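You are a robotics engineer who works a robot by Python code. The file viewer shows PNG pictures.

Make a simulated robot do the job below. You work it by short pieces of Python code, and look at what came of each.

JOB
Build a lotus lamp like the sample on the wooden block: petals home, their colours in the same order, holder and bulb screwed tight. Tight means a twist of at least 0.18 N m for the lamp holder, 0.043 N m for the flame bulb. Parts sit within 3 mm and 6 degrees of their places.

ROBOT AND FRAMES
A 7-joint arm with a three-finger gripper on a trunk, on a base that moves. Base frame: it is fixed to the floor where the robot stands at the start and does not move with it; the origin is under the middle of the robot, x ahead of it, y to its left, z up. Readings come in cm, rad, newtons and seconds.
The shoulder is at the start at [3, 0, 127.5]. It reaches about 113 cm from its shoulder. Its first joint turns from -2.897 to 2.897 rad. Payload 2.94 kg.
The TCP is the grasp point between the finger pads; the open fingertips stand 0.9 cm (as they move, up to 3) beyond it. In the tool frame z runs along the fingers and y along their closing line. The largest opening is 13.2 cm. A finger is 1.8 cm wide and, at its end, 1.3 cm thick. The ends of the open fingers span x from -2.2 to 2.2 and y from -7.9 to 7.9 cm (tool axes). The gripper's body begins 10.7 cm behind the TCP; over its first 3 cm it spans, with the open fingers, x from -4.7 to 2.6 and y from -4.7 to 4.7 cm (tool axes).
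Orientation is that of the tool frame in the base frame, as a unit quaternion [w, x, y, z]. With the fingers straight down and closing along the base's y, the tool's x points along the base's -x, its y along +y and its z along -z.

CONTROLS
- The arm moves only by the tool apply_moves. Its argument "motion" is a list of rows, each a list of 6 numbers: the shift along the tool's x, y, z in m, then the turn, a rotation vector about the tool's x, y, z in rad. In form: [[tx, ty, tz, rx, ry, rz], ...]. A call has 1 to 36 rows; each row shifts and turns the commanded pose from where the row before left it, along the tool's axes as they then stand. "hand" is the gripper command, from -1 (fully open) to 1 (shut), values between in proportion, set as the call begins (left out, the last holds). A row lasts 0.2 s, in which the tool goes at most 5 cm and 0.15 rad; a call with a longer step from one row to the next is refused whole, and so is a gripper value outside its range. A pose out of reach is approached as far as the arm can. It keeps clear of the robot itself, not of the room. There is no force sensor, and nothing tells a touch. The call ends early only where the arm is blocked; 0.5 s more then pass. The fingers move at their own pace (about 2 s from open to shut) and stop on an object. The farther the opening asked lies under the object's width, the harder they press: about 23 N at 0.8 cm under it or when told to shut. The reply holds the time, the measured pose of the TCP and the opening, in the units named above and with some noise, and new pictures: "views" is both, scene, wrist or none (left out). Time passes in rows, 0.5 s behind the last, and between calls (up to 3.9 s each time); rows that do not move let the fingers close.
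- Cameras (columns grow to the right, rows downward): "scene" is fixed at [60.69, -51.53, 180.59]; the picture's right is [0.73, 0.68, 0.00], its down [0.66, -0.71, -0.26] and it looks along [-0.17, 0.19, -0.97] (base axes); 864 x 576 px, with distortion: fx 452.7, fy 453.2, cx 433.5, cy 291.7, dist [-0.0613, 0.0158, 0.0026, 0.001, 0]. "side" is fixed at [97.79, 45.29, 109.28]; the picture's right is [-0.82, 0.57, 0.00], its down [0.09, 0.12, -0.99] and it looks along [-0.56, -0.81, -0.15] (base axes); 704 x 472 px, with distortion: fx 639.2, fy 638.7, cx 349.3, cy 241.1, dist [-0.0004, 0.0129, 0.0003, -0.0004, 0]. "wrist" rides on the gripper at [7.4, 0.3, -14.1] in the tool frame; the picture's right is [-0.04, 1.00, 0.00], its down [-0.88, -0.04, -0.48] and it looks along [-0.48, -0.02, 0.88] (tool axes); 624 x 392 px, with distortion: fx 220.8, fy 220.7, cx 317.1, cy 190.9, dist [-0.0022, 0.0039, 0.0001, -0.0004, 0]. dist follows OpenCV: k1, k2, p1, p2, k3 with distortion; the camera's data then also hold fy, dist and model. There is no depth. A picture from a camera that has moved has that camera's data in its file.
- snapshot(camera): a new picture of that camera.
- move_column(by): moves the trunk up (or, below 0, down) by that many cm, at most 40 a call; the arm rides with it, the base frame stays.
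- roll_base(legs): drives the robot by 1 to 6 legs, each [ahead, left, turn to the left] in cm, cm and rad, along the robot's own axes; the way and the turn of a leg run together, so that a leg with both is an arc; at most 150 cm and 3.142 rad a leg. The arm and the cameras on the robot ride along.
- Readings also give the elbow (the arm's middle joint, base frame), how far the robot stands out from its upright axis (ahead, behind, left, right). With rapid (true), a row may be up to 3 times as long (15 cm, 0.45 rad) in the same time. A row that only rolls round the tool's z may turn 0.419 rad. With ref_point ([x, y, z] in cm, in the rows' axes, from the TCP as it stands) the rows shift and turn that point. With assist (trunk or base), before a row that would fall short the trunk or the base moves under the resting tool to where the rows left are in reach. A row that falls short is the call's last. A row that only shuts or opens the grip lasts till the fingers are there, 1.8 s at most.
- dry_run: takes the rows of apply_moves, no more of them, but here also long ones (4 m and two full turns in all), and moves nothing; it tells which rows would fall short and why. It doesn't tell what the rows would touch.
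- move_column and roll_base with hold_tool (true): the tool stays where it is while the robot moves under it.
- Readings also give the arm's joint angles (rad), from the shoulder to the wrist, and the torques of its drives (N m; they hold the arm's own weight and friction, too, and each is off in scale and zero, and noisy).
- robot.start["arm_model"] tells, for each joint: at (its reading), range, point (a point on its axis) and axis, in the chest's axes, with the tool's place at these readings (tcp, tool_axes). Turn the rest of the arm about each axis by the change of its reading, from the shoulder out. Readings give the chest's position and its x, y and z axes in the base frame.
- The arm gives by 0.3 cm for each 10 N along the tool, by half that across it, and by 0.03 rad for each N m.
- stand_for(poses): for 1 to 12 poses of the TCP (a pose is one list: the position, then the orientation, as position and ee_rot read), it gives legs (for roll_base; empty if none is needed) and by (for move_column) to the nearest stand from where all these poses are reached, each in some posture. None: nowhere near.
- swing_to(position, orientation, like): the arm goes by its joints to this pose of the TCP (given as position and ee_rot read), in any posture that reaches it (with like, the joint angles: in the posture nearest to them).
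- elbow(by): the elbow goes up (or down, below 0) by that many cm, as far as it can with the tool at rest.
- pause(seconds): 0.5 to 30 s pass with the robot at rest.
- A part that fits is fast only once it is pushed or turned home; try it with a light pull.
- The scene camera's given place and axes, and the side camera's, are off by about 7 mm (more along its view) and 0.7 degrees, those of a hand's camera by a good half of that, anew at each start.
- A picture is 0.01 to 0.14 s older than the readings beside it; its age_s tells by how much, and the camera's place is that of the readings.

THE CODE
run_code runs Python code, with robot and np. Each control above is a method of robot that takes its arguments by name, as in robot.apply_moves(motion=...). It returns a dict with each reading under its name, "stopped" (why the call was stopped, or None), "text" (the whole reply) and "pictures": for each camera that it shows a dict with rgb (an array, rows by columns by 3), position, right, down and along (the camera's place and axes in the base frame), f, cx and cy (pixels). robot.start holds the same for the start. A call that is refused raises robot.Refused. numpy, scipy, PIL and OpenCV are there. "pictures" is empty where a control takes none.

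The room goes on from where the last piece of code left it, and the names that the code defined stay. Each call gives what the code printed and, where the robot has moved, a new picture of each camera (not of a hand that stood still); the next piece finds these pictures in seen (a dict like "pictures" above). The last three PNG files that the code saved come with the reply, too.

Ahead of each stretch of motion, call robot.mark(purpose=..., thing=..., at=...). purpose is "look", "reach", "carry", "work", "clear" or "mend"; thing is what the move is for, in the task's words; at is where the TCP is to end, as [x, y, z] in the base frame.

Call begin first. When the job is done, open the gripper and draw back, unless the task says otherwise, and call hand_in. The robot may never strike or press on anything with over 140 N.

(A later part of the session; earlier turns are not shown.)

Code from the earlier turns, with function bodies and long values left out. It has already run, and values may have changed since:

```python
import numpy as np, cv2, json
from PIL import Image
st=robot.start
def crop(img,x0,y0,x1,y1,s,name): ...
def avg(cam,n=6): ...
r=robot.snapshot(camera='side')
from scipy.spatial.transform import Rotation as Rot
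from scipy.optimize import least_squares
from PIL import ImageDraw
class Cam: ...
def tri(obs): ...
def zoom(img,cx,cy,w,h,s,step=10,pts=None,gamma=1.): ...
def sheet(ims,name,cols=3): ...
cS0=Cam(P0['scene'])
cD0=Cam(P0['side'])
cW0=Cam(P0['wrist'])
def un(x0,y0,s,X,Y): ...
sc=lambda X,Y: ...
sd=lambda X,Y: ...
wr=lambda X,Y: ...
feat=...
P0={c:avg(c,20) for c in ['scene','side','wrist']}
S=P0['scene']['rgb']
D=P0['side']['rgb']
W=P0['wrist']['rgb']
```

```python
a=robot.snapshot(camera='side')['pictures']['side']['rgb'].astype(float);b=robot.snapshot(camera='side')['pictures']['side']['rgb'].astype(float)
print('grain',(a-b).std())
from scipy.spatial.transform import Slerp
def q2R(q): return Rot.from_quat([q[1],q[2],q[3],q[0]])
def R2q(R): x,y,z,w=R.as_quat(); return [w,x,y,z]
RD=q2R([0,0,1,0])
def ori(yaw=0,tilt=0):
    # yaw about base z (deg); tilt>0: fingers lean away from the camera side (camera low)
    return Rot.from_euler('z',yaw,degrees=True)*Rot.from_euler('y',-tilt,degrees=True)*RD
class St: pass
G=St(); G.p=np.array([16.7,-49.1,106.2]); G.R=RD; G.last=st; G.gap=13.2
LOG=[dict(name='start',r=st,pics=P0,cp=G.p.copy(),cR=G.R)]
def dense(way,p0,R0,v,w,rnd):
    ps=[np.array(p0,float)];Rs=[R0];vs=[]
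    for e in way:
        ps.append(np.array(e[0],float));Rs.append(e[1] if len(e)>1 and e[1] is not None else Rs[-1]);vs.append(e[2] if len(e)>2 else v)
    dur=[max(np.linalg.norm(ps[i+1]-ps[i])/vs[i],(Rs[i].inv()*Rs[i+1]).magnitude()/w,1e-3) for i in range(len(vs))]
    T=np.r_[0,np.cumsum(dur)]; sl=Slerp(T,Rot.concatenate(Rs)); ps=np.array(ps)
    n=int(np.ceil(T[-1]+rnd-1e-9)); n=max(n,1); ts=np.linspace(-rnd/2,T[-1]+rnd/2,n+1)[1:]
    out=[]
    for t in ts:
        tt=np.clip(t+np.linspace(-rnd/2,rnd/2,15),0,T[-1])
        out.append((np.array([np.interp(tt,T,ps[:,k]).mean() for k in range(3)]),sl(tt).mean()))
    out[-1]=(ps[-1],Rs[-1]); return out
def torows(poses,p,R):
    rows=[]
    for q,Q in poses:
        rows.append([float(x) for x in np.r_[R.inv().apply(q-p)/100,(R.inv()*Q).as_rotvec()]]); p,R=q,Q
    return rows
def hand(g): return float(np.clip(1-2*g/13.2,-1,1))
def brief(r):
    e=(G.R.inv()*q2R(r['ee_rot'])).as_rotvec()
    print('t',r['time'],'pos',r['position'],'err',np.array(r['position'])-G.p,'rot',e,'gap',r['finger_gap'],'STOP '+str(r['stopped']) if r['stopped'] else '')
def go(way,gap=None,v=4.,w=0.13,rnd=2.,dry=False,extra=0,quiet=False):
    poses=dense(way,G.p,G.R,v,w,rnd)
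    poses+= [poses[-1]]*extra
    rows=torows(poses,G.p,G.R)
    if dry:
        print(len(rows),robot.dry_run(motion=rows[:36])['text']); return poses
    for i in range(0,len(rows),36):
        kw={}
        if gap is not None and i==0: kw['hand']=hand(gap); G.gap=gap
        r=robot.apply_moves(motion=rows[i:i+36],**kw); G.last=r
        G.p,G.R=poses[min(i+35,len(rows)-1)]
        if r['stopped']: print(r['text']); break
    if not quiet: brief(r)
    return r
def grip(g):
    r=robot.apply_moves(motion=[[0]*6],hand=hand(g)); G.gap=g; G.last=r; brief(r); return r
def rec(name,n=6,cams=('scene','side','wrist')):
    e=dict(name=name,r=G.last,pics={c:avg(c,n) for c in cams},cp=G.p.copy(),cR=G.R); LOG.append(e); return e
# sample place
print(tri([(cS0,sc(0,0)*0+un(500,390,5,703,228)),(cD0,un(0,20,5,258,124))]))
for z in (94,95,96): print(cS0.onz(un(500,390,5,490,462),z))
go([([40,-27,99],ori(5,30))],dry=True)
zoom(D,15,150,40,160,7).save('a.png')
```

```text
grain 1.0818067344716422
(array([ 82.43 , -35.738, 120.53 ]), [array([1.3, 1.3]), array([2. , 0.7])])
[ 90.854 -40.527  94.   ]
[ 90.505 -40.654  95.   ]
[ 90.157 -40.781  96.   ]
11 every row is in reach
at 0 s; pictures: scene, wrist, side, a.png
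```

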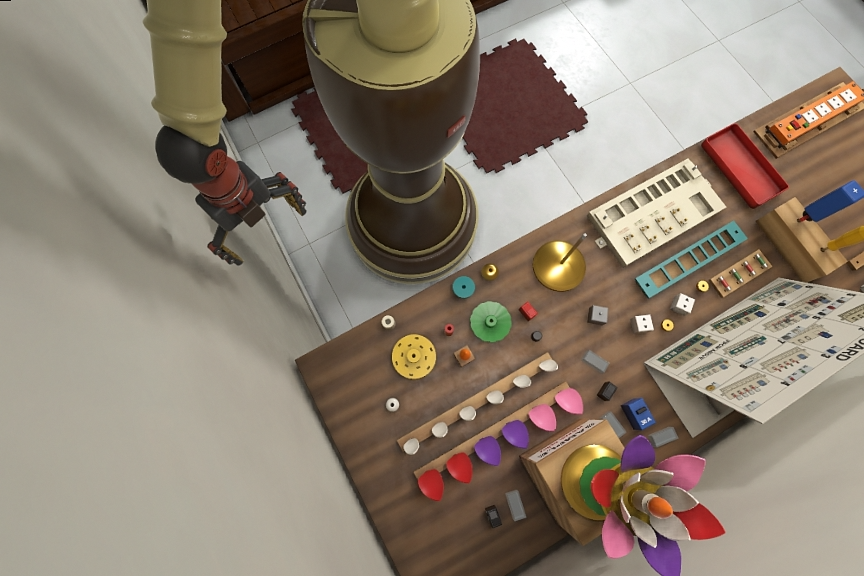

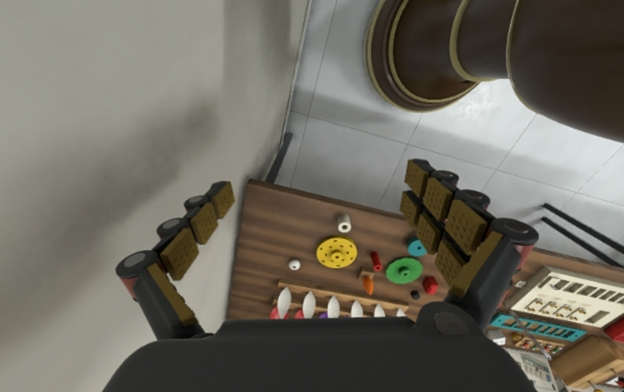

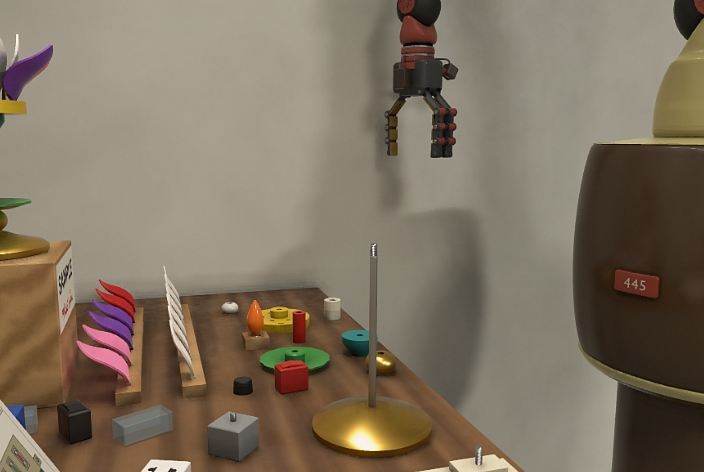

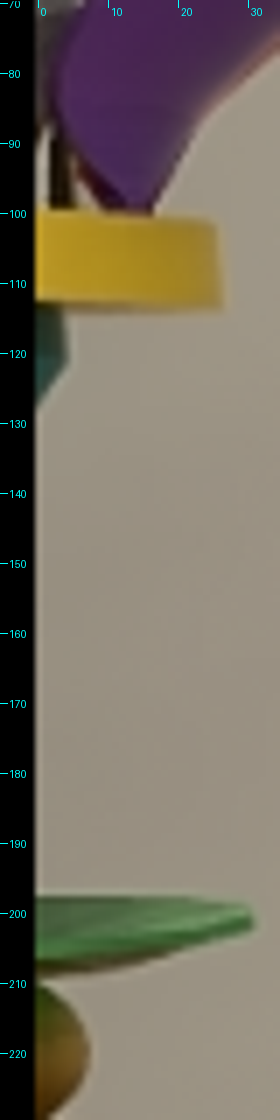

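```python
robot.mark(purpose='look',thing='sample lamp stem, on the way to the gold bead',at=[43,-26,102])
r=go([([43,-26,102],ori(-8,36))],gap=6.0)
print(r['text'])
e=rec('look1',10)
print({k:v for k,v in e['pics']['wrist'].items() if k!='rgb'})
zoom(e['pics']['wrist']['rgb'],312,220,260,230,5).save('a.png')
```

```text
t 3.5 pos [42.84, -25.82, 101.98] err [-0.16  0.18 -0.02] rot [ 0.     0.005 -0.003] gap 5.97 
time: 3.5
position: [42.84, -25.82, 101.98]
ee_rot: [0.306, 0.065, 0.95, -0.022]
finger_gap: 5.97
joint angles: [0.771, -0.473, 1.375, 1.728, 1.621, 0.351, -2.161]
joint torques: [-1.54, -12.71, -21.05, -10.25, 0.26, 1.01, 0.37]
elbow: [10.08, -6.98, 157.96]
joints allow a turn about the tool's z of: [5.934, -1.222]
trunk travel left (down, up): [-33.9, 20.1]
robot x, y, heading: [0.35, -0.09, -0.002]
stands out: [46.9, 27.0, 27.0, 30.7]
chest position: [0.2, -0.08, 127.48]
chest axes: [[1.0, 0.0, -0.002], [0.0, 1.0, 0.0004], [0.002, -0.0004, 1.0]]
{'position': array([ 28.98, -23.43, 109.09]), 'right': array([0.175, 0.984, 0.024]), 'down': array([ 0.427, -0.097,  0.899]), 'along': array([ 0.887, -0.147, -0.437]), 'f': 220.8, 'cx': 317.1, 'cy': 190.9, 'fy': 220.7, 'dist': array([-0.002,  0.004,  0.   , -0.   ,  0.   ]), 'model': 'radial', 'age_s': 0.133}
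at 4 s; pictures: scene, wrist, side, a.png
```

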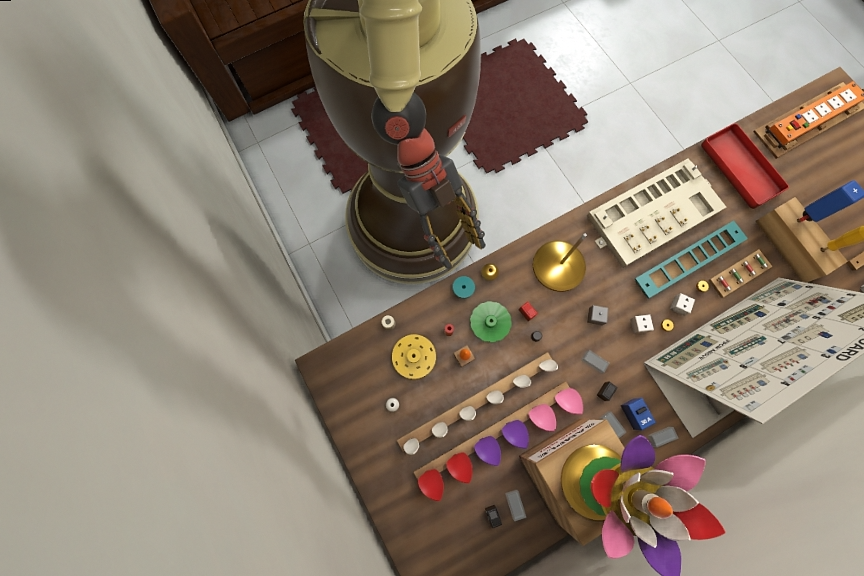

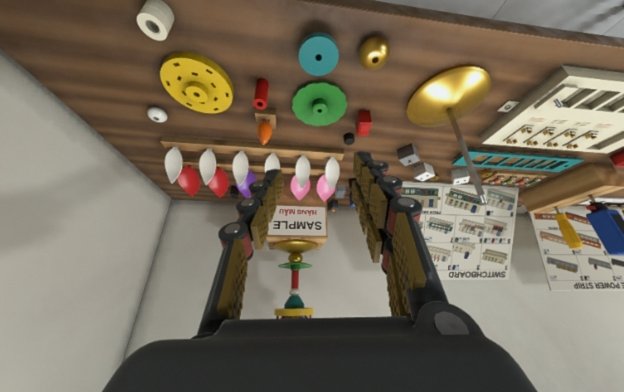

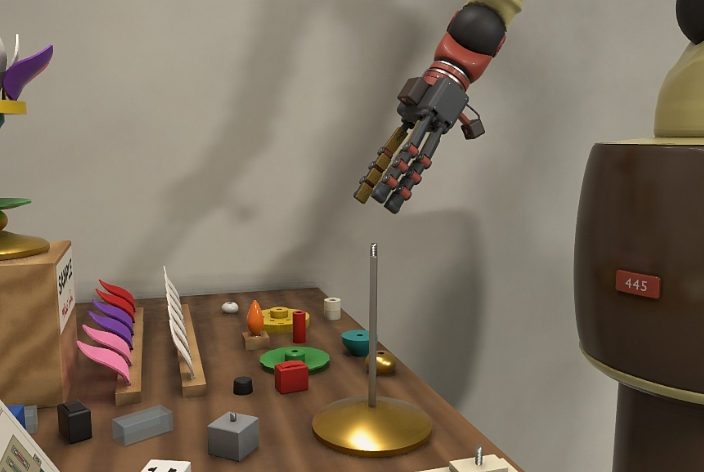

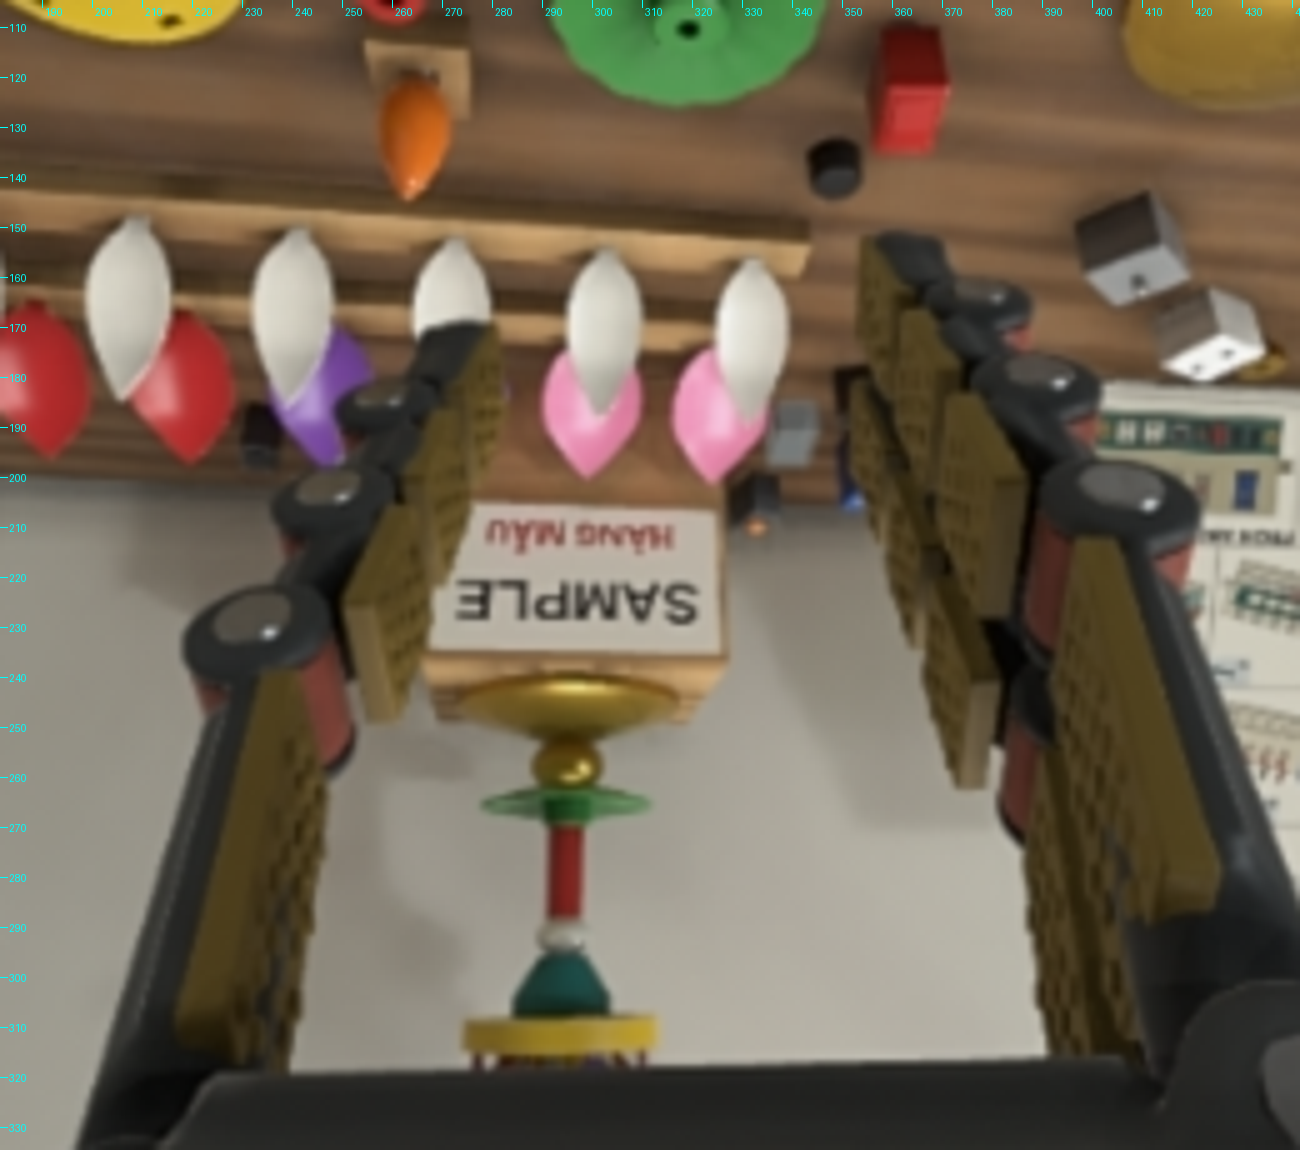

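```python
for e in LOG:
    c=Cam(e['pics']['wrist']); Rm=q2R(e['r']['ee_rot'])
    print(e['name'],'cam in cmd tool',e['cR'].inv().apply(c.C-e['cp']),'in read tool',Rm.inv().apply(c.C-np.array(e['r']['position'])))
    print((Rm.inv().as_matrix()@c.R.T).T)
W1=LOG[1]['pics']['wrist']['rgb']
zoom(W1,215,75,190,160,7).save('a.png')
zoom(W1,420,120,250,200,5).save('b.png')
zoom(LOG[1]['pics']['side']['rgb'],420,130,160,200,6).save('c.png')
```

```text
start cam in cmd tool [  7.41   0.44 -14.01] in read tool [  7.438   0.558 -14.004]
[[-0.042  0.999  0.001]
 [-0.879 -0.037 -0.475]
 [-0.475 -0.02   0.88 ]]
look1 cam in cmd tool [  7.354   0.594 -14.107] in read tool [  7.262   0.456 -13.979]
[[-0.046  0.999  0.002]
 [-0.879 -0.04  -0.475]
 [-0.475 -0.023  0.88 ]]
at 4 s; pictures: a.png, b.png, c.png
```

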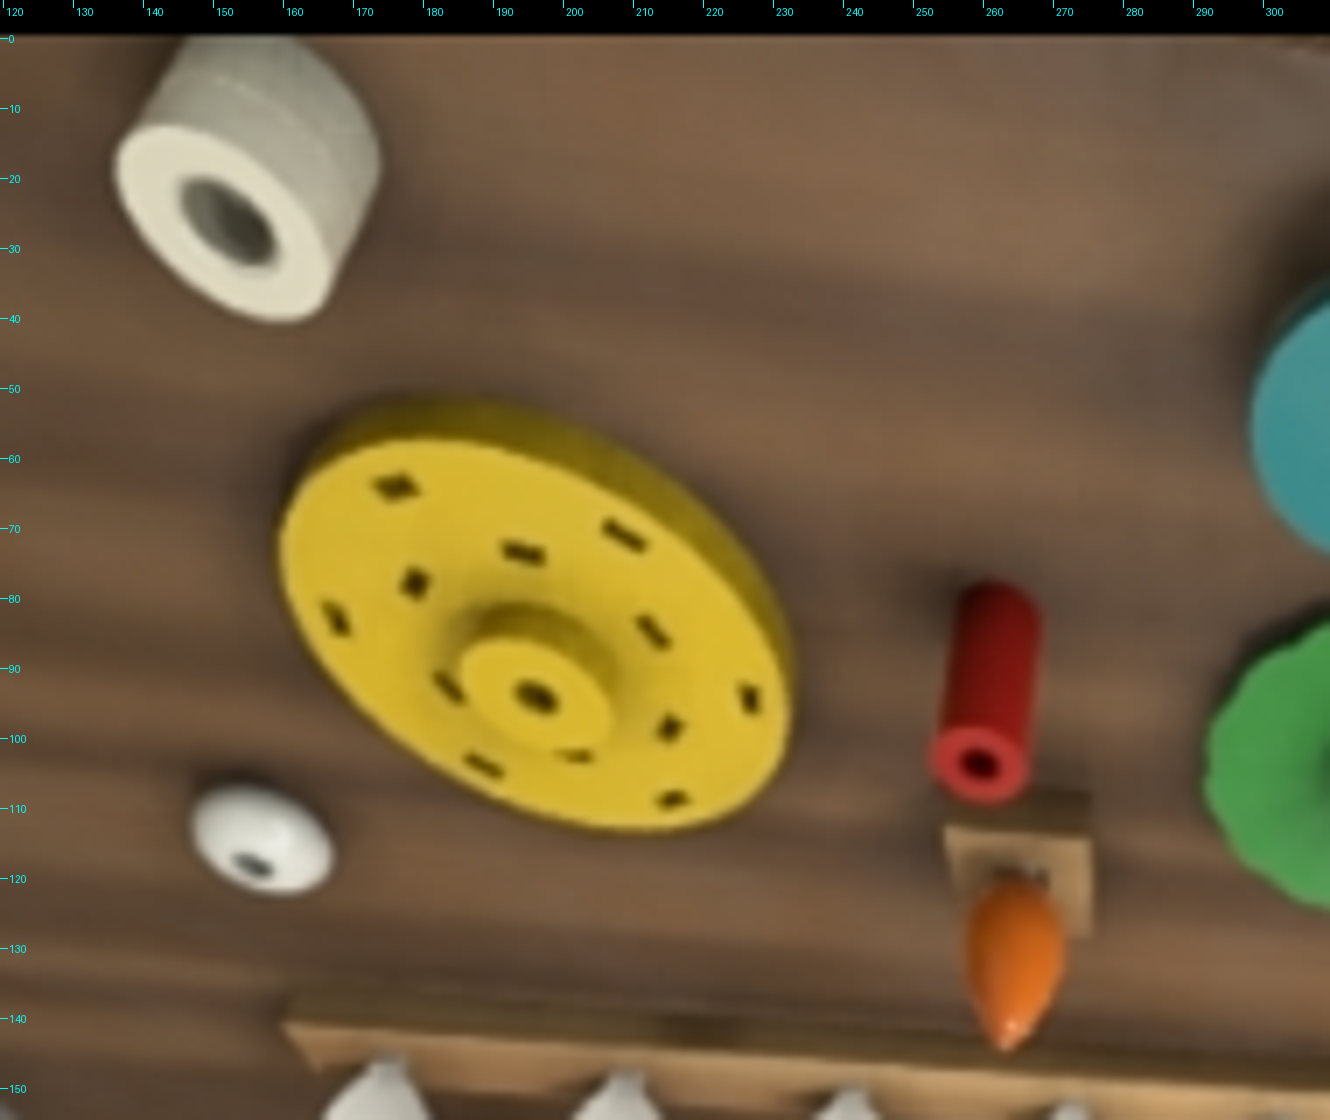

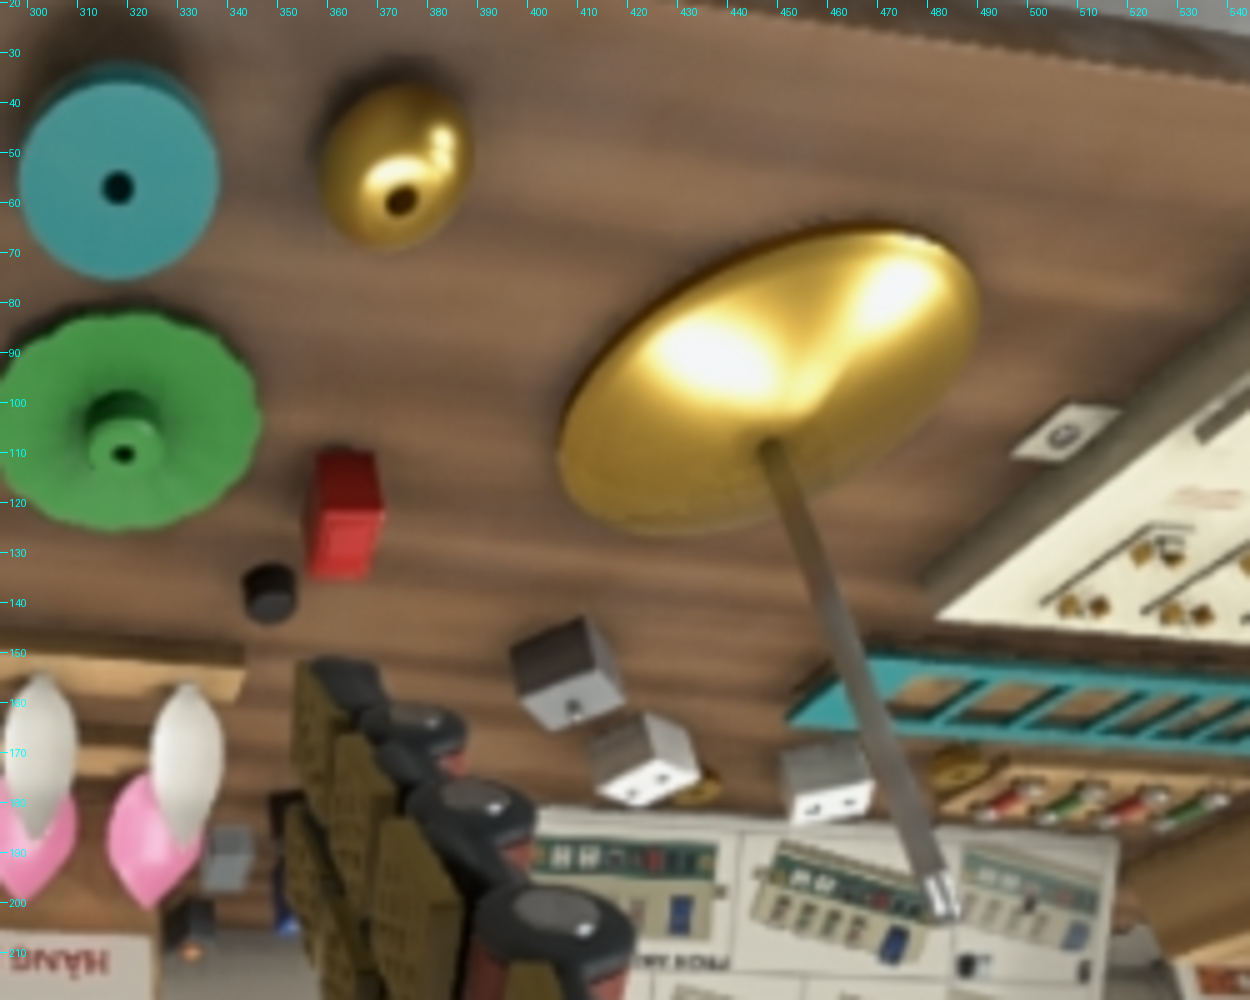

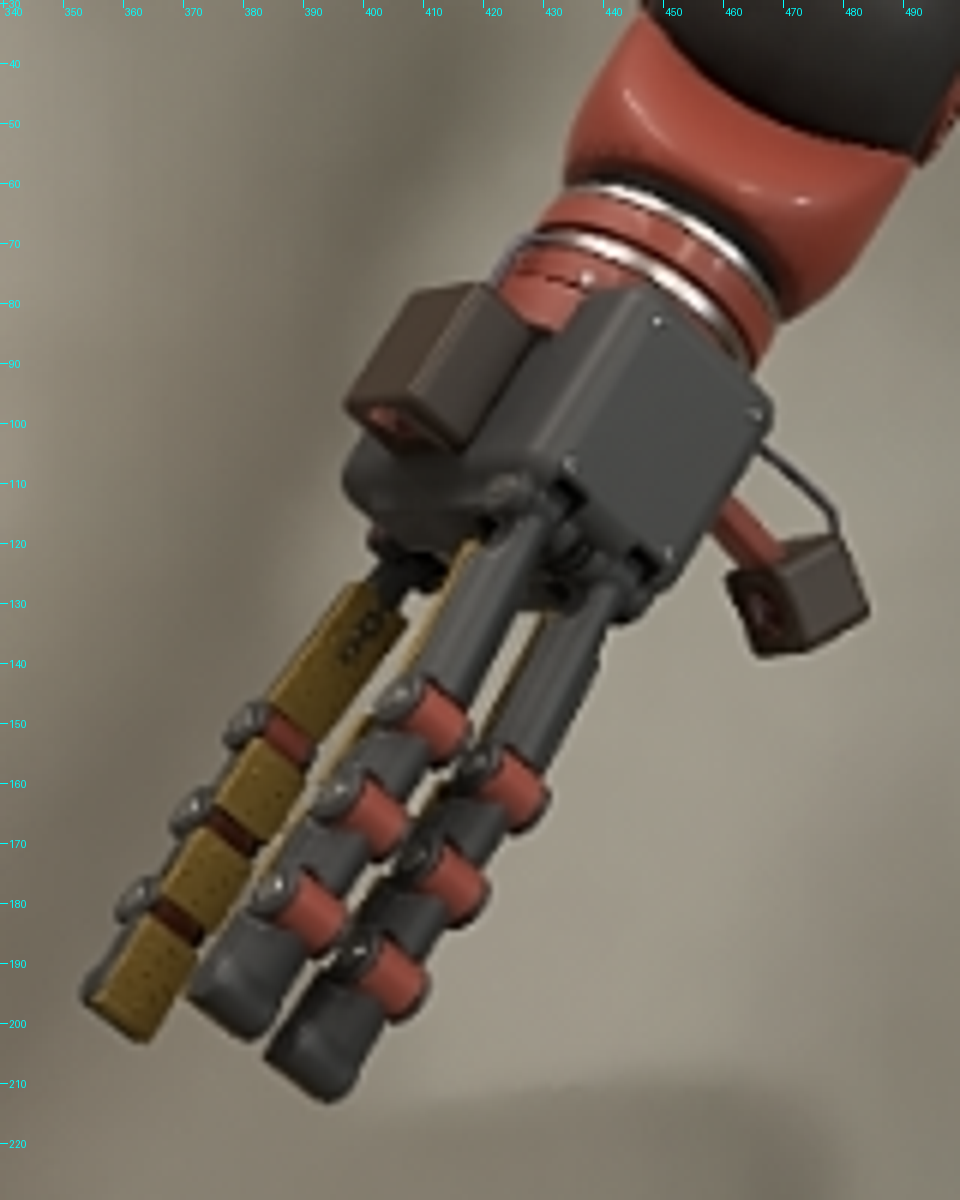

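```python
from scipy import ndimage as ndi
def blob(img,uv,r=4,up=8,frac=0.5):
    # centroid of the dark blob nearest uv
    g=img.astype(float).max(2); uv=np.array(uv,float)
    for it in range(3):
        xs=np.arange(-r,r+1e-6,1/up); X,Y=np.meshgrid(uv[0]+xs,uv[1]+xs)
        v=ndi.map_coordinates(g,[Y,X],order=3,mode='nearest'); rr=np.hypot(X-uv[0],Y-uv[1])
        inner=rr<max(1.5,r*.45); lo=v[inner].min(); hi=np.percentile(v[(rr<r)&(rr>r*.6)],65)
        m=(v<lo+frac*(hi-lo))&(rr<r); lab,n=ndi.label(m)
        k=lab[np.unravel_index(np.argmin(np.where(inner,v,1e9)),v.shape)]; m=lab==k
        uv=np.array([X[m].mean(),Y[m].mean()])
    return uv
OBS={}  # name -> {view:(uv,sigma)}
def ob(n,view,uv,s=0.25): OBS.setdefault(n,{})[view]=(np.array(uv,float),s)
for k,(a,b,c) in feat.items():
    if k in('gold','teal','green','red','yellow','white','holder'):
        ob(k,'S',blob(S,a,4.5 if k=='holder' else 3.6),.2)
        ob(k,'D',blob(D,b,4.5),.3 if k!='white' else .6)
        if c is not None: ob(k,0,blob(W,c,4 if k=='holder' else 3),.25)
for k,uv,r_ in [('gold',(374.7,59.6),5.5),('teal',(318,57),5.5),('green',(319,110),4),('red',(259.5,103.5),4.5),('yellow',(196,94),5),('white',(155.5,118),4.5),('holder',(152,26),11)]:
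    ob(k,1,blob(W1,uv,r_),.25 if k!='holder' else .4)
ob('corner','S',feat['corner'][0],.6);ob('corner','D',feat['corner'][1],1);ob('corner',0,feat['corner'][2],.8)
ob('bulbtip','S',feat['bulbtip'][0],.8);ob('bulbtip','D',(254.5,299.3),.4);ob('bulbtip',0,feat['bulbtip'][2],.5);ob('bulbtip',1,(263,144.3),.4)
ob('rodtop','S',feat['rodtop'][0],.5);ob('rodtop','D',(373.5,243.5),.4);ob('rodtop',0,feat['rodtop'][2],.8);ob('rodtop',1,(484,202.5),.6)
ob('rodbase','S',feat['rodbase'][0],.6);ob('rodbase','D',feat['rodbase'][1],.6);ob('rodbase',1,(448.3,108.5),.6)
slS=[(416.2,337.5),(430.7,348.8),(428,367.2),(410.6,374.2),(396.1,362.7),(399,344.3),(409.1,344.7),(420.8,346.4),(425.4,357.4),(417.7,366.9),(406,365),(401.6,354.1)]
for i,u in enumerate(slS): ob('sl%d'%i,'S',blob(S,u,3.2),.2)
def pose_cam(i,x):
    c=Cam(LOG[i]['pics']['wrist']); return wcam(c,x)
def wcam(c,x):
    import copy; d=copy.copy(c); d.C=c.C+c.R.T@x[:3]; d.R=Rot.from_rotvec(x[3:6]).as_matrix().T@c.R; return d
def BA(verbose=True,sp=0.08,sr=0.002):
    global CAL
    names=[n for n in OBS if len(OBS[n])>=2]; views=sorted({v for n in names for v in OBS[n] if not isinstance(v,str)})
    base={v:Cam(LOG[v]['pics']['wrist']) for v in views}
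    def cams(x):
        C={'S':cS0.moved(x[0:3],x[3:6]),'D':cD0.moved(x[6:9],x[9:12])}
        for j,v in enumerate(views): C[v]=wcam(base[v],x[12:18]).moved(x[18+6*j:21+6*j],x[21+6*j:24+6*j])
        return C
    n0=18+6*len(views); x0=np.zeros(n0)
    if 'CAL' in globals(): x0[:18]=CAL['x'][:18]
    C=cams(x0); X0=np.array([tri([(C[v],o[0]) for v,o in OBS[n].items()])[0] for n in names])
    byv={v:[(i,)+OBS[n][v] for i,n in enumerate(names) if v in OBS[n]] for v in C}
    byv={v:(np.array([a[0] for a in l]),np.array([a[1] for a in l]),np.array([a[2] for a in l])) for v,l in byv.items()}
    pri=np.r_[[.6]*3,[.01]*3,[.6]*3,[.01]*3,[.3]*3,[.006]*3,([sp]*3+[sr]*3)*len(views)]
    def f(x):
        C=cams(x); X=x[n0:].reshape(-1,3)
        return np.concatenate([x[:n0]/pri]+[((C[v].proj(X[i])-uv)/s[:,None]).ravel() for v,(i,uv,s) in byv.items()]+[EXTRA(C,dict(zip(names,X)))])
    s=least_squares(f,np.r_[x0,X0.ravel()],loss='soft_l1',f_scale=2,x_scale=np.r_[pri,[.1]*X0.size])
    x=s.x; C=cams(x); X=dict(zip(names,x[n0:].reshape(-1,3))); sd_=np.sqrt(np.diag(np.linalg.inv(s.jac.T@s.jac)))
    CAL=dict(x=x,C=C,X=X)
    if verbose:
        print('cost',s.cost,'n',len(s.fun)-len(x)); print('S',x[:6],'D',x[6:12]);print('W',x[12:18],'+-',sd_[12:18]); print(x[18:n0].reshape(-1,6))
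        for i,n in enumerate(names):
            if verbose==2 or not n.startswith('sl'): print(n,X[n],sd_[n0+3*i:n0+3*i+3].round(2),{v:tuple(np.round(C[v].proj(X[n])-o[0],1).tolist()) for v,o in OBS[n].items()})
def EXTRA(C,X):
    r=[(X['rodtop']-X['rodbase'])[:2]/.05]
    z=np.array([X[n][2] for n in X if n.startswith('sl')])
    if len(z): r.append((z-z.mean())/.03)
    return np.concatenate(r)
BA(False)
C=CAL['C']; zs=CAL['X']['yellow'][2]-1.2
for i in range(12):
    X=C['S'].onz(OBS['sl%d'%i]['S'][0],zs)
    for v,img,r_ in[(0,W,2.5),(1,W1,4.5)]:
        u=C[v].proj(X); b=blob(img,u,r_); print(i,v,u,b-u)
        if np.linalg.norm(b-u)<1.2 and not (v==1 and i in (9,10)) and not (v==0 and i in(9,)): ob('sl%d'%i,v,b,.25)
BA(2)
```

```text
0 0 [350.607 245.447] [-0.085  0.224]
0 1 [209.028  70.902] [-0.395  0.213]
1 0 [351.373 257.897] [-0.143  0.143]
1 1 [226.681  94.051] [0.011 0.342]
2 0 [337.771 264.956] [-0.04   0.326]
2 1 [215.663 108.297] [-0.02   0.468]
3 0 [322.932 260.379] [-0.065  0.355]
3 1 [188.807 103.622] [-0.209  0.301]
4 0 [321.213 248.021] [-0.474  0.347]
4 1 [167.776  82.393] [-0.044  0.68 ]
5 0 [335.172 240.201] [-0.266  0.31 ]
5 1 [176.431  63.741] [-0.311  0.4  ]
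6 0 [341.282 245.559] [-0.223  0.306]
6 1 [194.53  73.26] [-0.185  0.387]
7 0 [347.191 252.038] [-0.082  0.29 ]
7 1 [212.859  84.386] [-0.105  0.48 ]
8 0 [342.572 259.283] [-0.023  0.276]
8 1 [215.455  98.139] [-0.255  0.458]
9 0 [331.844 260.171] [-0.356  0.252]
9 1 [201.145 101.643] [1.085 0.96 ]
10 0 [325.937 253.955] [-0.199  0.394]
10 1 [183.909  92.186] [-0.312  0.345]
11 0 [330.247 246.585] [-0.086  0.162]
11 1 [179.101  77.724] [-0.198  0.203]
cost 23.42775808425457 n 93
S [ 0.05  -0.177  1.089  0.006 -0.    -0.002] D [ 0.313 -0.108 -0.358  0.014 -0.004  0.001]
W [-0.021  0.079 -0.319 -0.002  0.001 -0.005] +- [0.265 0.24  0.23  0.004 0.003 0.003]
[[ 0.042  0.029  0.009  0.    -0.001  0.   ]
 [-0.049 -0.024 -0.018 -0.     0.001 -0.   ]]
gold [ 48.697 -18.547  80.798] [0.27 0.28 0.33] {'S': (0.1, -0.0), 'D': (-0.1, -0.1), 1: (-0.1, -0.1)}
teal [ 46.84  -25.921  80.951] [0.26 0.28 0.33] {'S': (0.0, -0.0), 'D': (0.1, 0.1), 0: (-0.0, 0.1), 1: (-0.0, 0.0)}
green [ 56.677 -27.371  80.074] [0.27 0.28 0.34] {'S': (-0.0, -0.0), 'D': (-0.1, -0.1), 0: (0.0, -0.0), 1: (0.0, -0.1)}
red [ 51.127 -35.667  82.734] [0.26 0.28 0.33] {'S': (0.1, 0.0), 'D': (0.1, -0.0), 0: (-0.1, 0.0), 1: (-0.0, -0.0)}
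yellow [ 49.266 -45.333  80.696] [0.26 0.29 0.35] {'S': (0.0, 0.0), 'D': (-0.0, -0.2), 0: (-0.1, -0.1), 1: (0.1, -0.1)}
white [ 53.076 -56.236  80.007] [0.27 0.31 0.37] {'S': (-0.1, -0.2), 'D': (-0.9, 4.2), 0: (0.0, 0.2), 1: (-0.1, 0.1)}
holder [ 39.757 -43.736  81.229] [0.26 0.28 0.35] {'S': (-0.0, 0.1), 'D': (0.1, -0.1), 0: (0.0, -0.1), 1: (0.1, 0.1)}
corner [ 29.765 -64.459  77.85 ] [0.3  0.34 0.44] {'S': (0.2, -0.1), 'D': (0.7, 0.4), 0: (-0.6, 0.4)}
bulbtip [ 57.494 -37.478  85.189] [0.27 0.28 0.33] {'S': (0.1, 0.6), 'D': (0.1, -0.0), 0: (-0.2, 0.2), 1: (0.1, -0.1)}
rodtop [59.73  -5.733 98.171] [0.28 0.29 0.28] {'S': (-0.0, -0.1), 'D': (0.0, 0.1), 0: (-0.4, 0.0), 1: (0.1, 0.5)}
rodbase [59.731 -5.728 80.841] [0.29 0.29 0.33] {'S': (-0.3, -0.2), 'D': (-0.1, 0.0), 1: (0.0, 0.1)}
sl0 [ 46.861 -41.884  79.57 ] [0.26 0.28 0.35] {'S': (-0.1, -0.0), 0: (-0.0, -0.0), 1: (0.1, 0.1)}
sl1 [ 51.035 -41.525  79.565] [0.27 0.28 0.35] {'S': (0.0, -0.0), 0: (0.1, 0.1), 1: (-0.1, 0.0)}
sl2 [ 53.404 -44.944  79.574] [0.27 0.29 0.35] {'S': (0.1, 0.0), 0: (-0.0, -0.0), 1: (-0.0, -0.0)}
sl3 [ 51.624 -48.743  79.571] [0.27 0.29 0.35] {'S': (-0.0, -0.0), 0: (-0.0, -0.1), 1: (0.0, 0.1)}
sl4 [ 47.476 -49.085  79.574] [0.27 0.29 0.35] {'S': (0.0, 0.1), 0: (0.3, 0.0), 1: (-0.1, -0.1)}
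sl5 [ 45.082 -45.659  79.572] [0.26 0.29 0.35] {'S': (-0.1, 0.0), 0: (0.1, -0.0), 1: (0.0, 0.0)}
sl6 [ 46.835 -44.156  79.57 ] [0.26 0.29 0.35] {'S': (-0.0, 0.0), 0: (0.1, -0.0), 1: (-0.0, 0.0)}
sl7 [ 49.016 -42.645  79.573] [0.27 0.28 0.35] {'S': (0.0, 0.0), 0: (-0.0, 0.0), 1: (-0.0, -0.0)}
sl8 [ 51.432 -43.754  79.576] [0.27 0.29 0.35] {'S': (-0.0, 0.0), 0: (-0.1, 0.0), 1: (0.1, -0.1)}
sl10 [ 49.463 -47.947  79.575] [0.27 0.29 0.35] {'S': (-0.0, 0.0), 0: (0.1, -0.1)}
sl11 [ 47.048 -46.838  79.564] [0.26 0.29 0.35] {'S': (-0.0, -0.1), 0: (-0.0, 0.0), 1: (-0.0, 0.1)}
at 4 s; pictures: none, as the robot has not moved
```

```python
del OBS['white']['D']
ims=[zoom(W,220,205,70,70,9,gamma=.6),zoom(W,425,190,70,70,9,gamma=.6),zoom(W1,270,195,70,70,9,gamma=.6),zoom(W1,368,183,70,70,9,gamma=.6)]
sheet(ims,'a.png',2)
D1=LOG[1]['pics']['side']['rgb'];S1=LOG[1]['pics']['scene']['rgb']
sheet([zoom(D,420,130,80,70,8,gamma=.7),zoom(D1,385,185,80,70,8,gamma=.7),zoom(S,262,220,110,100,5.6,gamma=.7),zoom(S1,455,235,80,70,8,gamma=.7)],'b.png',2)
```

```text
at 4 s; pictures: a.png, b.png
```

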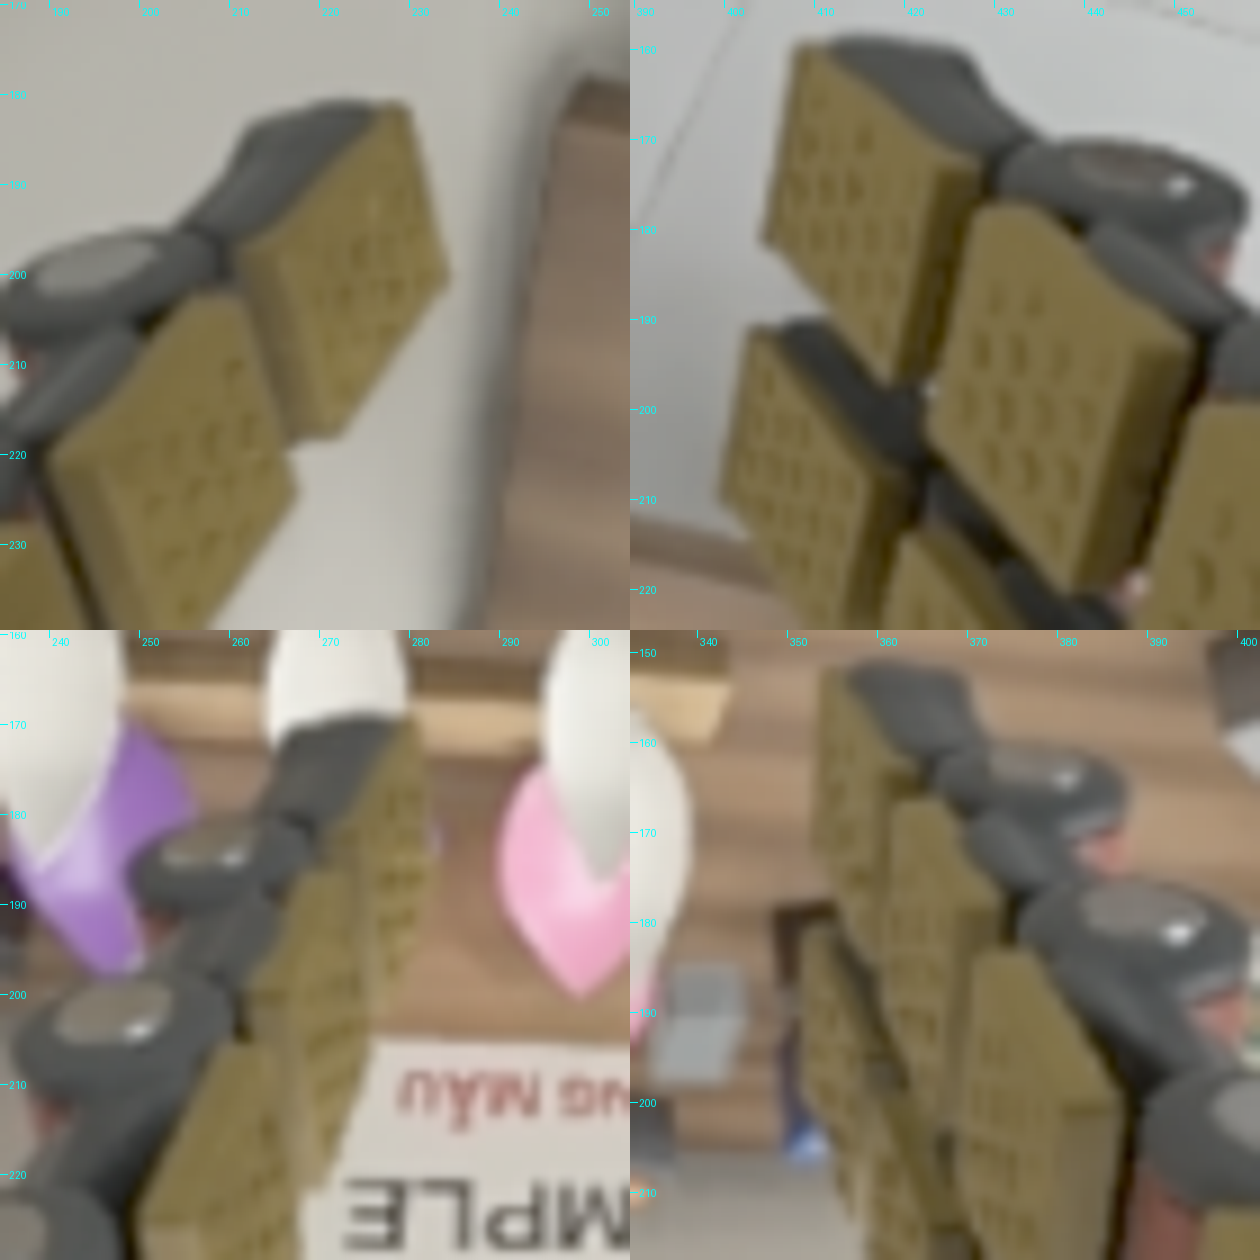

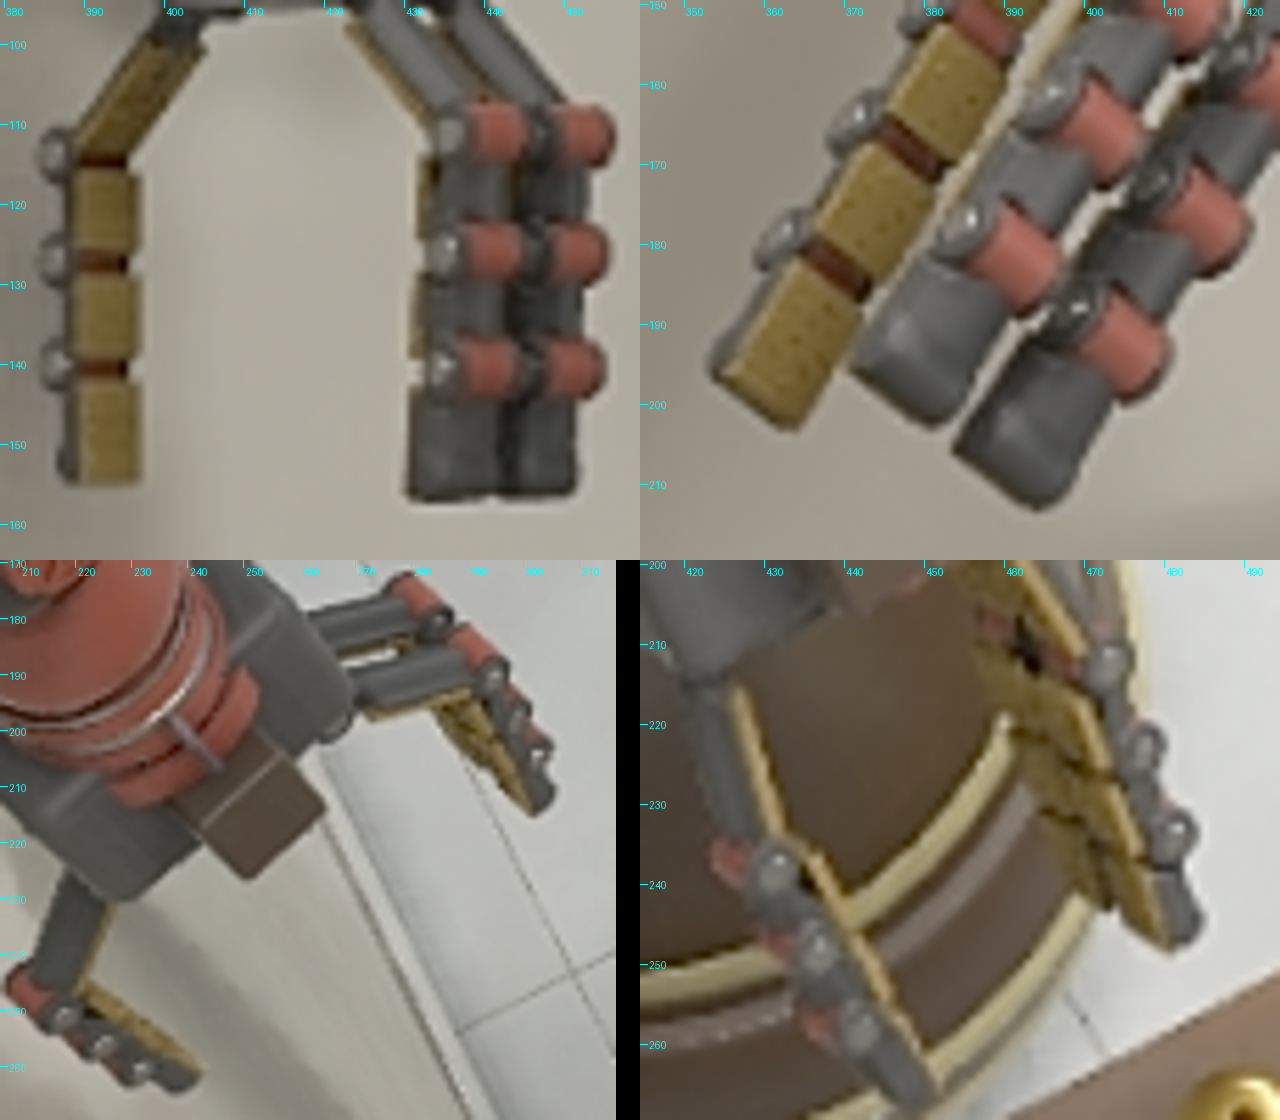

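```python
MN=np.array([7.4,0.35,-14.08]); u_,_,v_=np.linalg.svd(np.array([[-0.044,0.999,0.0015],[-0.879,-0.0385,-0.475],[-0.475,-0.0215,0.88]])); RN=u_@v_
cWn=Cam(P0['wrist'])
import copy
def mount(x):
    c=copy.copy(cWn); c.C=MN+x[:3]; c.R=RN@Rot.from_rotvec(x[3:6]).as_matrix().T; return c
def attach(m,p,R):
    c=copy.copy(m); c.C=p+R.apply(m.C); c.R=m.R@R.as_matrix().T; return c
def toolprior(e):
    c=Cam(e['pics']['wrist']); Rc=Rot.from_matrix(c.R.T@RN); pc=c.C-Rc.apply(MN)
    Rr=q2R(e['r']['ee_rot']); pr=np.array(e['r']['position'])
    return (pc+pr)/2,Rot.concatenate([Rc,Rr]).mean()
# finger features: (view, camera, x code, side, which z, uv, sigma)
FF=[(0,'W',('s',1),(228.8,181.0),.4),(0,'W',('s',-1),(233.3,200.3),.4),(0,'W',('o',1),(407.7,159.3),.4),(0,'W',('i',1),(404.0,181.7),.4),(0,'W',('i',-1),(402.7,190.8),.4),(0,'W',('o',-1),(399.3,209.8),.4),
(1,'W',('s',1),(280.5,169.0),.4),(1,'W',('o',1),(353.6,151.7),.4),(1,'W',('i',1),(352.5,171.5),.6),(1,'W',('i',-1),(351.8,181),.6),
(0,'D',('s',-1),(389.3,155),.5),(0,'D',('s',1),(396.8,155),.4),(1,'D',('s',-1),(355.5,196.8),.5),(1,'D',('s',1),(364,203.6),.4),
(0,'D',('o',-1),(430.2,156.8),.4),(1,'D',('o',-1),(370.5,195.5),.5),(1,'D',('i',1),(383.3,205.5),.5),
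(0,'S',('o',-1),(301.5,215),.6),(0,'S',('s',-1),(242.3,260.8),.6),(1,'S',('o',-1),(480,248.2),.5),(1,'S',('s',-1),(452.2,264.5),.6)]
def fpt(code,gap,z,hw,off):
    k,s=code
    return np.array([s*hw,-gap/2,z]) if k=='s' else np.array([s*(off+(hw if k=='o' else -hw)),gap/2,z])
def BA(verbose=True,sp=0.07,sr=0.002):
    global CAL
    names=[n for n in OBS if len(OBS[n])>=2]; views=sorted({v for n in names for v in OBS[n] if not isinstance(v,str)})
    base={v:toolprior(LOG[v]) for v in views}
    def cams(x):
        C={'S':cS0.moved(x[0:3],x[3:6]),'D':cD0.moved(x[6:9],x[9:12]),'M':mount(x[12:18])};T={}
        for j,v in enumerate(views):
            T[v]=(base[v][0]+x[22+6*j:25+6*j],Rot.from_rotvec(x[25+6*j:28+6*j])*base[v][1]); C[v]=attach(C['M'],*T[v])
        return C,T
    n0=22+6*len(views); x0=np.zeros(n0)
    if 'CAL' in globals() and 'T' in CAL: x0[:22]=CAL['x'][:22]
    C,T=cams(x0); X0=np.array([tri([(C[v],o[0]) for v,o in OBS[n].items()])[0] for n in names])
    byv={v:[(i,)+OBS[n][v] for i,n in enumerate(names) if v in OBS[n]] for v in C if v!='M'}
    byv={v:(np.array([a[0] for a in l]),np.array([a[1] for a in l]),np.array([a[2] for a in l])) for v,l in byv.items()}
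    pri=np.r_[[.6]*3,[.01]*3,[.6]*3,[.01]*3,[.3]*3,[.006]*3,[.05,1,.05,.05],([sp]*3+[sr]*3)*len(views)]
    def fing(x,C,T):
        o=[]
        for v,cam,code,uv,s in FF:
            P=fpt(code,LOG[v]['r']['finger_gap'],[.9+x[18],2.8+x[19]][v],.9+x[20],1.3+x[21])
            o.append(((C['M'].proj(P) if cam=='W' else C[cam].proj(T[v][0]+T[v][1].apply(P)))-uv)/s)
        return np.array(o)
    def f(x):
        C,T=cams(x); X=x[n0:].reshape(-1,3)
        return np.concatenate([x[:n0]/pri]+[((C[v].proj(X[i])-uv)/s[:,None]).ravel() for v,(i,uv,s) in byv.items()]+[EXTRA(C,dict(zip(names,X))),fing(x,C,T).ravel()])
    s=least_squares(f,np.r_[x0,X0.ravel()],loss='soft_l1',f_scale=2,x_scale=np.r_[pri,[.1]*X0.size])
    x=s.x; C,T=cams(x); X=dict(zip(names,x[n0:].reshape(-1,3))); sd_=np.sqrt(np.diag(np.linalg.inv(s.jac.T@s.jac)))
    CAL=dict(x=x,C=C,X=X,T=T)
    if verbose:
        print('cost',s.cost,'n',len(s.fun)-len(x)); print('S',x[:6],'D',x[6:12]);print('W',x[12:18],'+-',sd_[12:18],'fing',x[18:22])
        for v in views: print(v,LOG[v]['name'],'true-cmd',T[v][0]-LOG[v]['cp'],(T[v][1]*LOG[v]['cR'].inv()).as_rotvec(),'true-prior',T[v][0]-base[v][0],(T[v][1]*base[v][1].inv()).as_rotvec())
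        if verbose==2: print(fing(x,C,T).round(1).tolist())
        for i,n in enumerate(names):
            if not n.startswith(('sl','_')): print(n,X[n],sd_[n0+3*i:n0+3*i+3].round(2),{v:tuple(np.round(C[v].proj(X[n])-o[0],1).tolist()) for v,o in OBS[n].items()})
BA(2)
```

```text
cost 30.84605985719542 n 133
S [0.128 0.097 0.53  0.003 0.005 0.001] D [ 0.181  0.132 -1.102  0.009 -0.001 -0.   ]
W [ 0.492  0.058 -0.037  0.005 -0.    -0.008] +- [0.049 0.051 0.062 0.002 0.003 0.002] fing [-0.027  0.163 -0.035 -0.025]
0 start true-cmd [ 0.124  0.114 -0.077] [0.003 0.    0.001] true-prior [ 0.143  0.088 -0.029] [ 0.001 -0.002  0.   ]
1 look1 true-cmd [-0.226  0.115  0.015] [-0.001  0.006  0.001] true-prior [-0.156 -0.093  0.034] [-0.     0.001 -0.   ]
[[0.2, -0.0], [1.3, 0.8], [0.0, 0.4], [0.2, -1.2], [-0.6, 0.0], [-0.0, -0.4], [0.5, -0.5], [-1.4, 0.2], [-0.5, 0.2], [0.0, -0.9], [1.5, 0.1], [-0.1, -0.1], [1.4, -0.1], [1.8, -0.6], [-0.9, -0.8], [-1.2, -0.6], [-0.3, 0.1], [-0.8, -0.1], [0.3, -0.2], [0.6, 0.6], [0.2, 0.2]]
gold [ 48.182 -18.655  80.455] [0.13 0.1  0.13] {'S': (0.1, 0.0), 'D': (-0.3, -0.2), 1: (0.1, -0.2)}
teal [ 46.339 -26.006  80.667] [0.13 0.09 0.12] {'S': (-0.0, -0.0), 'D': (-0.1, 0.0), 0: (-0.0, 0.1), 1: (0.0, -0.0)}
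green [ 56.172 -27.444  79.762] [0.14 0.11 0.13] {'S': (-0.0, 0.0), 'D': (0.0, -0.0), 0: (-0.1, -0.0), 1: (0.1, 0.0)}
red [ 50.643 -35.709  82.484] [0.12 0.1  0.12] {'S': (0.0, -0.1), 'D': (0.1, 0.2), 0: (-0.1, 0.1), 1: (-0.1, 0.1)}
yellow [ 48.8   -45.349  80.508] [0.12 0.1  0.13] {'S': (-0.0, -0.1), 'D': (-0.1, 0.1), 0: (-0.0, 0.0), 1: (-0.0, 0.0)}
white [ 52.668 -56.246  79.751] [0.14 0.12 0.15] {'S': (-0.0, 0.0), 0: (0.0, 0.1), 1: (0.0, -0.1)}
holder [ 39.312 -43.764  81.064] [0.11 0.09 0.12] {'S': (-0.1, -0.1), 'D': (-0.2, 0.1), 0: (0.1, 0.0), 1: (-0.1, 0.0)}
corner [ 29.362 -64.452  77.842] [0.16 0.16 0.23] {'S': (0.1, -0.3), 'D': (0.2, 0.6), 0: (-0.6, 0.5)}
bulbtip [ 57.014 -37.505  84.935] [0.14 0.11 0.13] {'S': (0.1, 0.5), 'D': (0.3, 0.2), 0: (-0.3, 0.3), 1: (0.0, 0.2)}
rodtop [59.218 -5.824 97.749] [0.16 0.13 0.13] {'S': (-0.2, -0.2), 'D': (0.1, 0.2), 0: (-0.8, 0.1), 1: (0.1, 1.2)}
rodbase [59.22  -5.827 80.356] [0.16 0.14 0.16] {'S': (-0.2, 0.1), 'D': (-0.0, 0.1), 1: (0.2, 0.1)}
at 4 s; pictures: none, as the robot has not moved
```

```python
def tipz(g): return 3-(5.6-np.sqrt(5.6**2-((g-4.46)/2)**2))
g=CAL['X']['gold']
robot.mark(purpose='reach',thing='gold bead',at=[g[0],g[1],81.3])
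r=go([([g[0],g[1],91],ori(15,0)),([g[0],g[1],86],None,3)],gap=5.6)
e=rec('gold_pre',8); print(r['joint angles'])
```

```text
t 6.1 pos [48.25, -18.64, 86.15] err [0.068 0.015 0.15 ] rot [-0.002  0.002  0.001] gap 5.59 
[0.394, 0.834, 0.079, 2.047, 0.014, 0.18, -0.668]
at 6 s; pictures: scene, wrist, side
```

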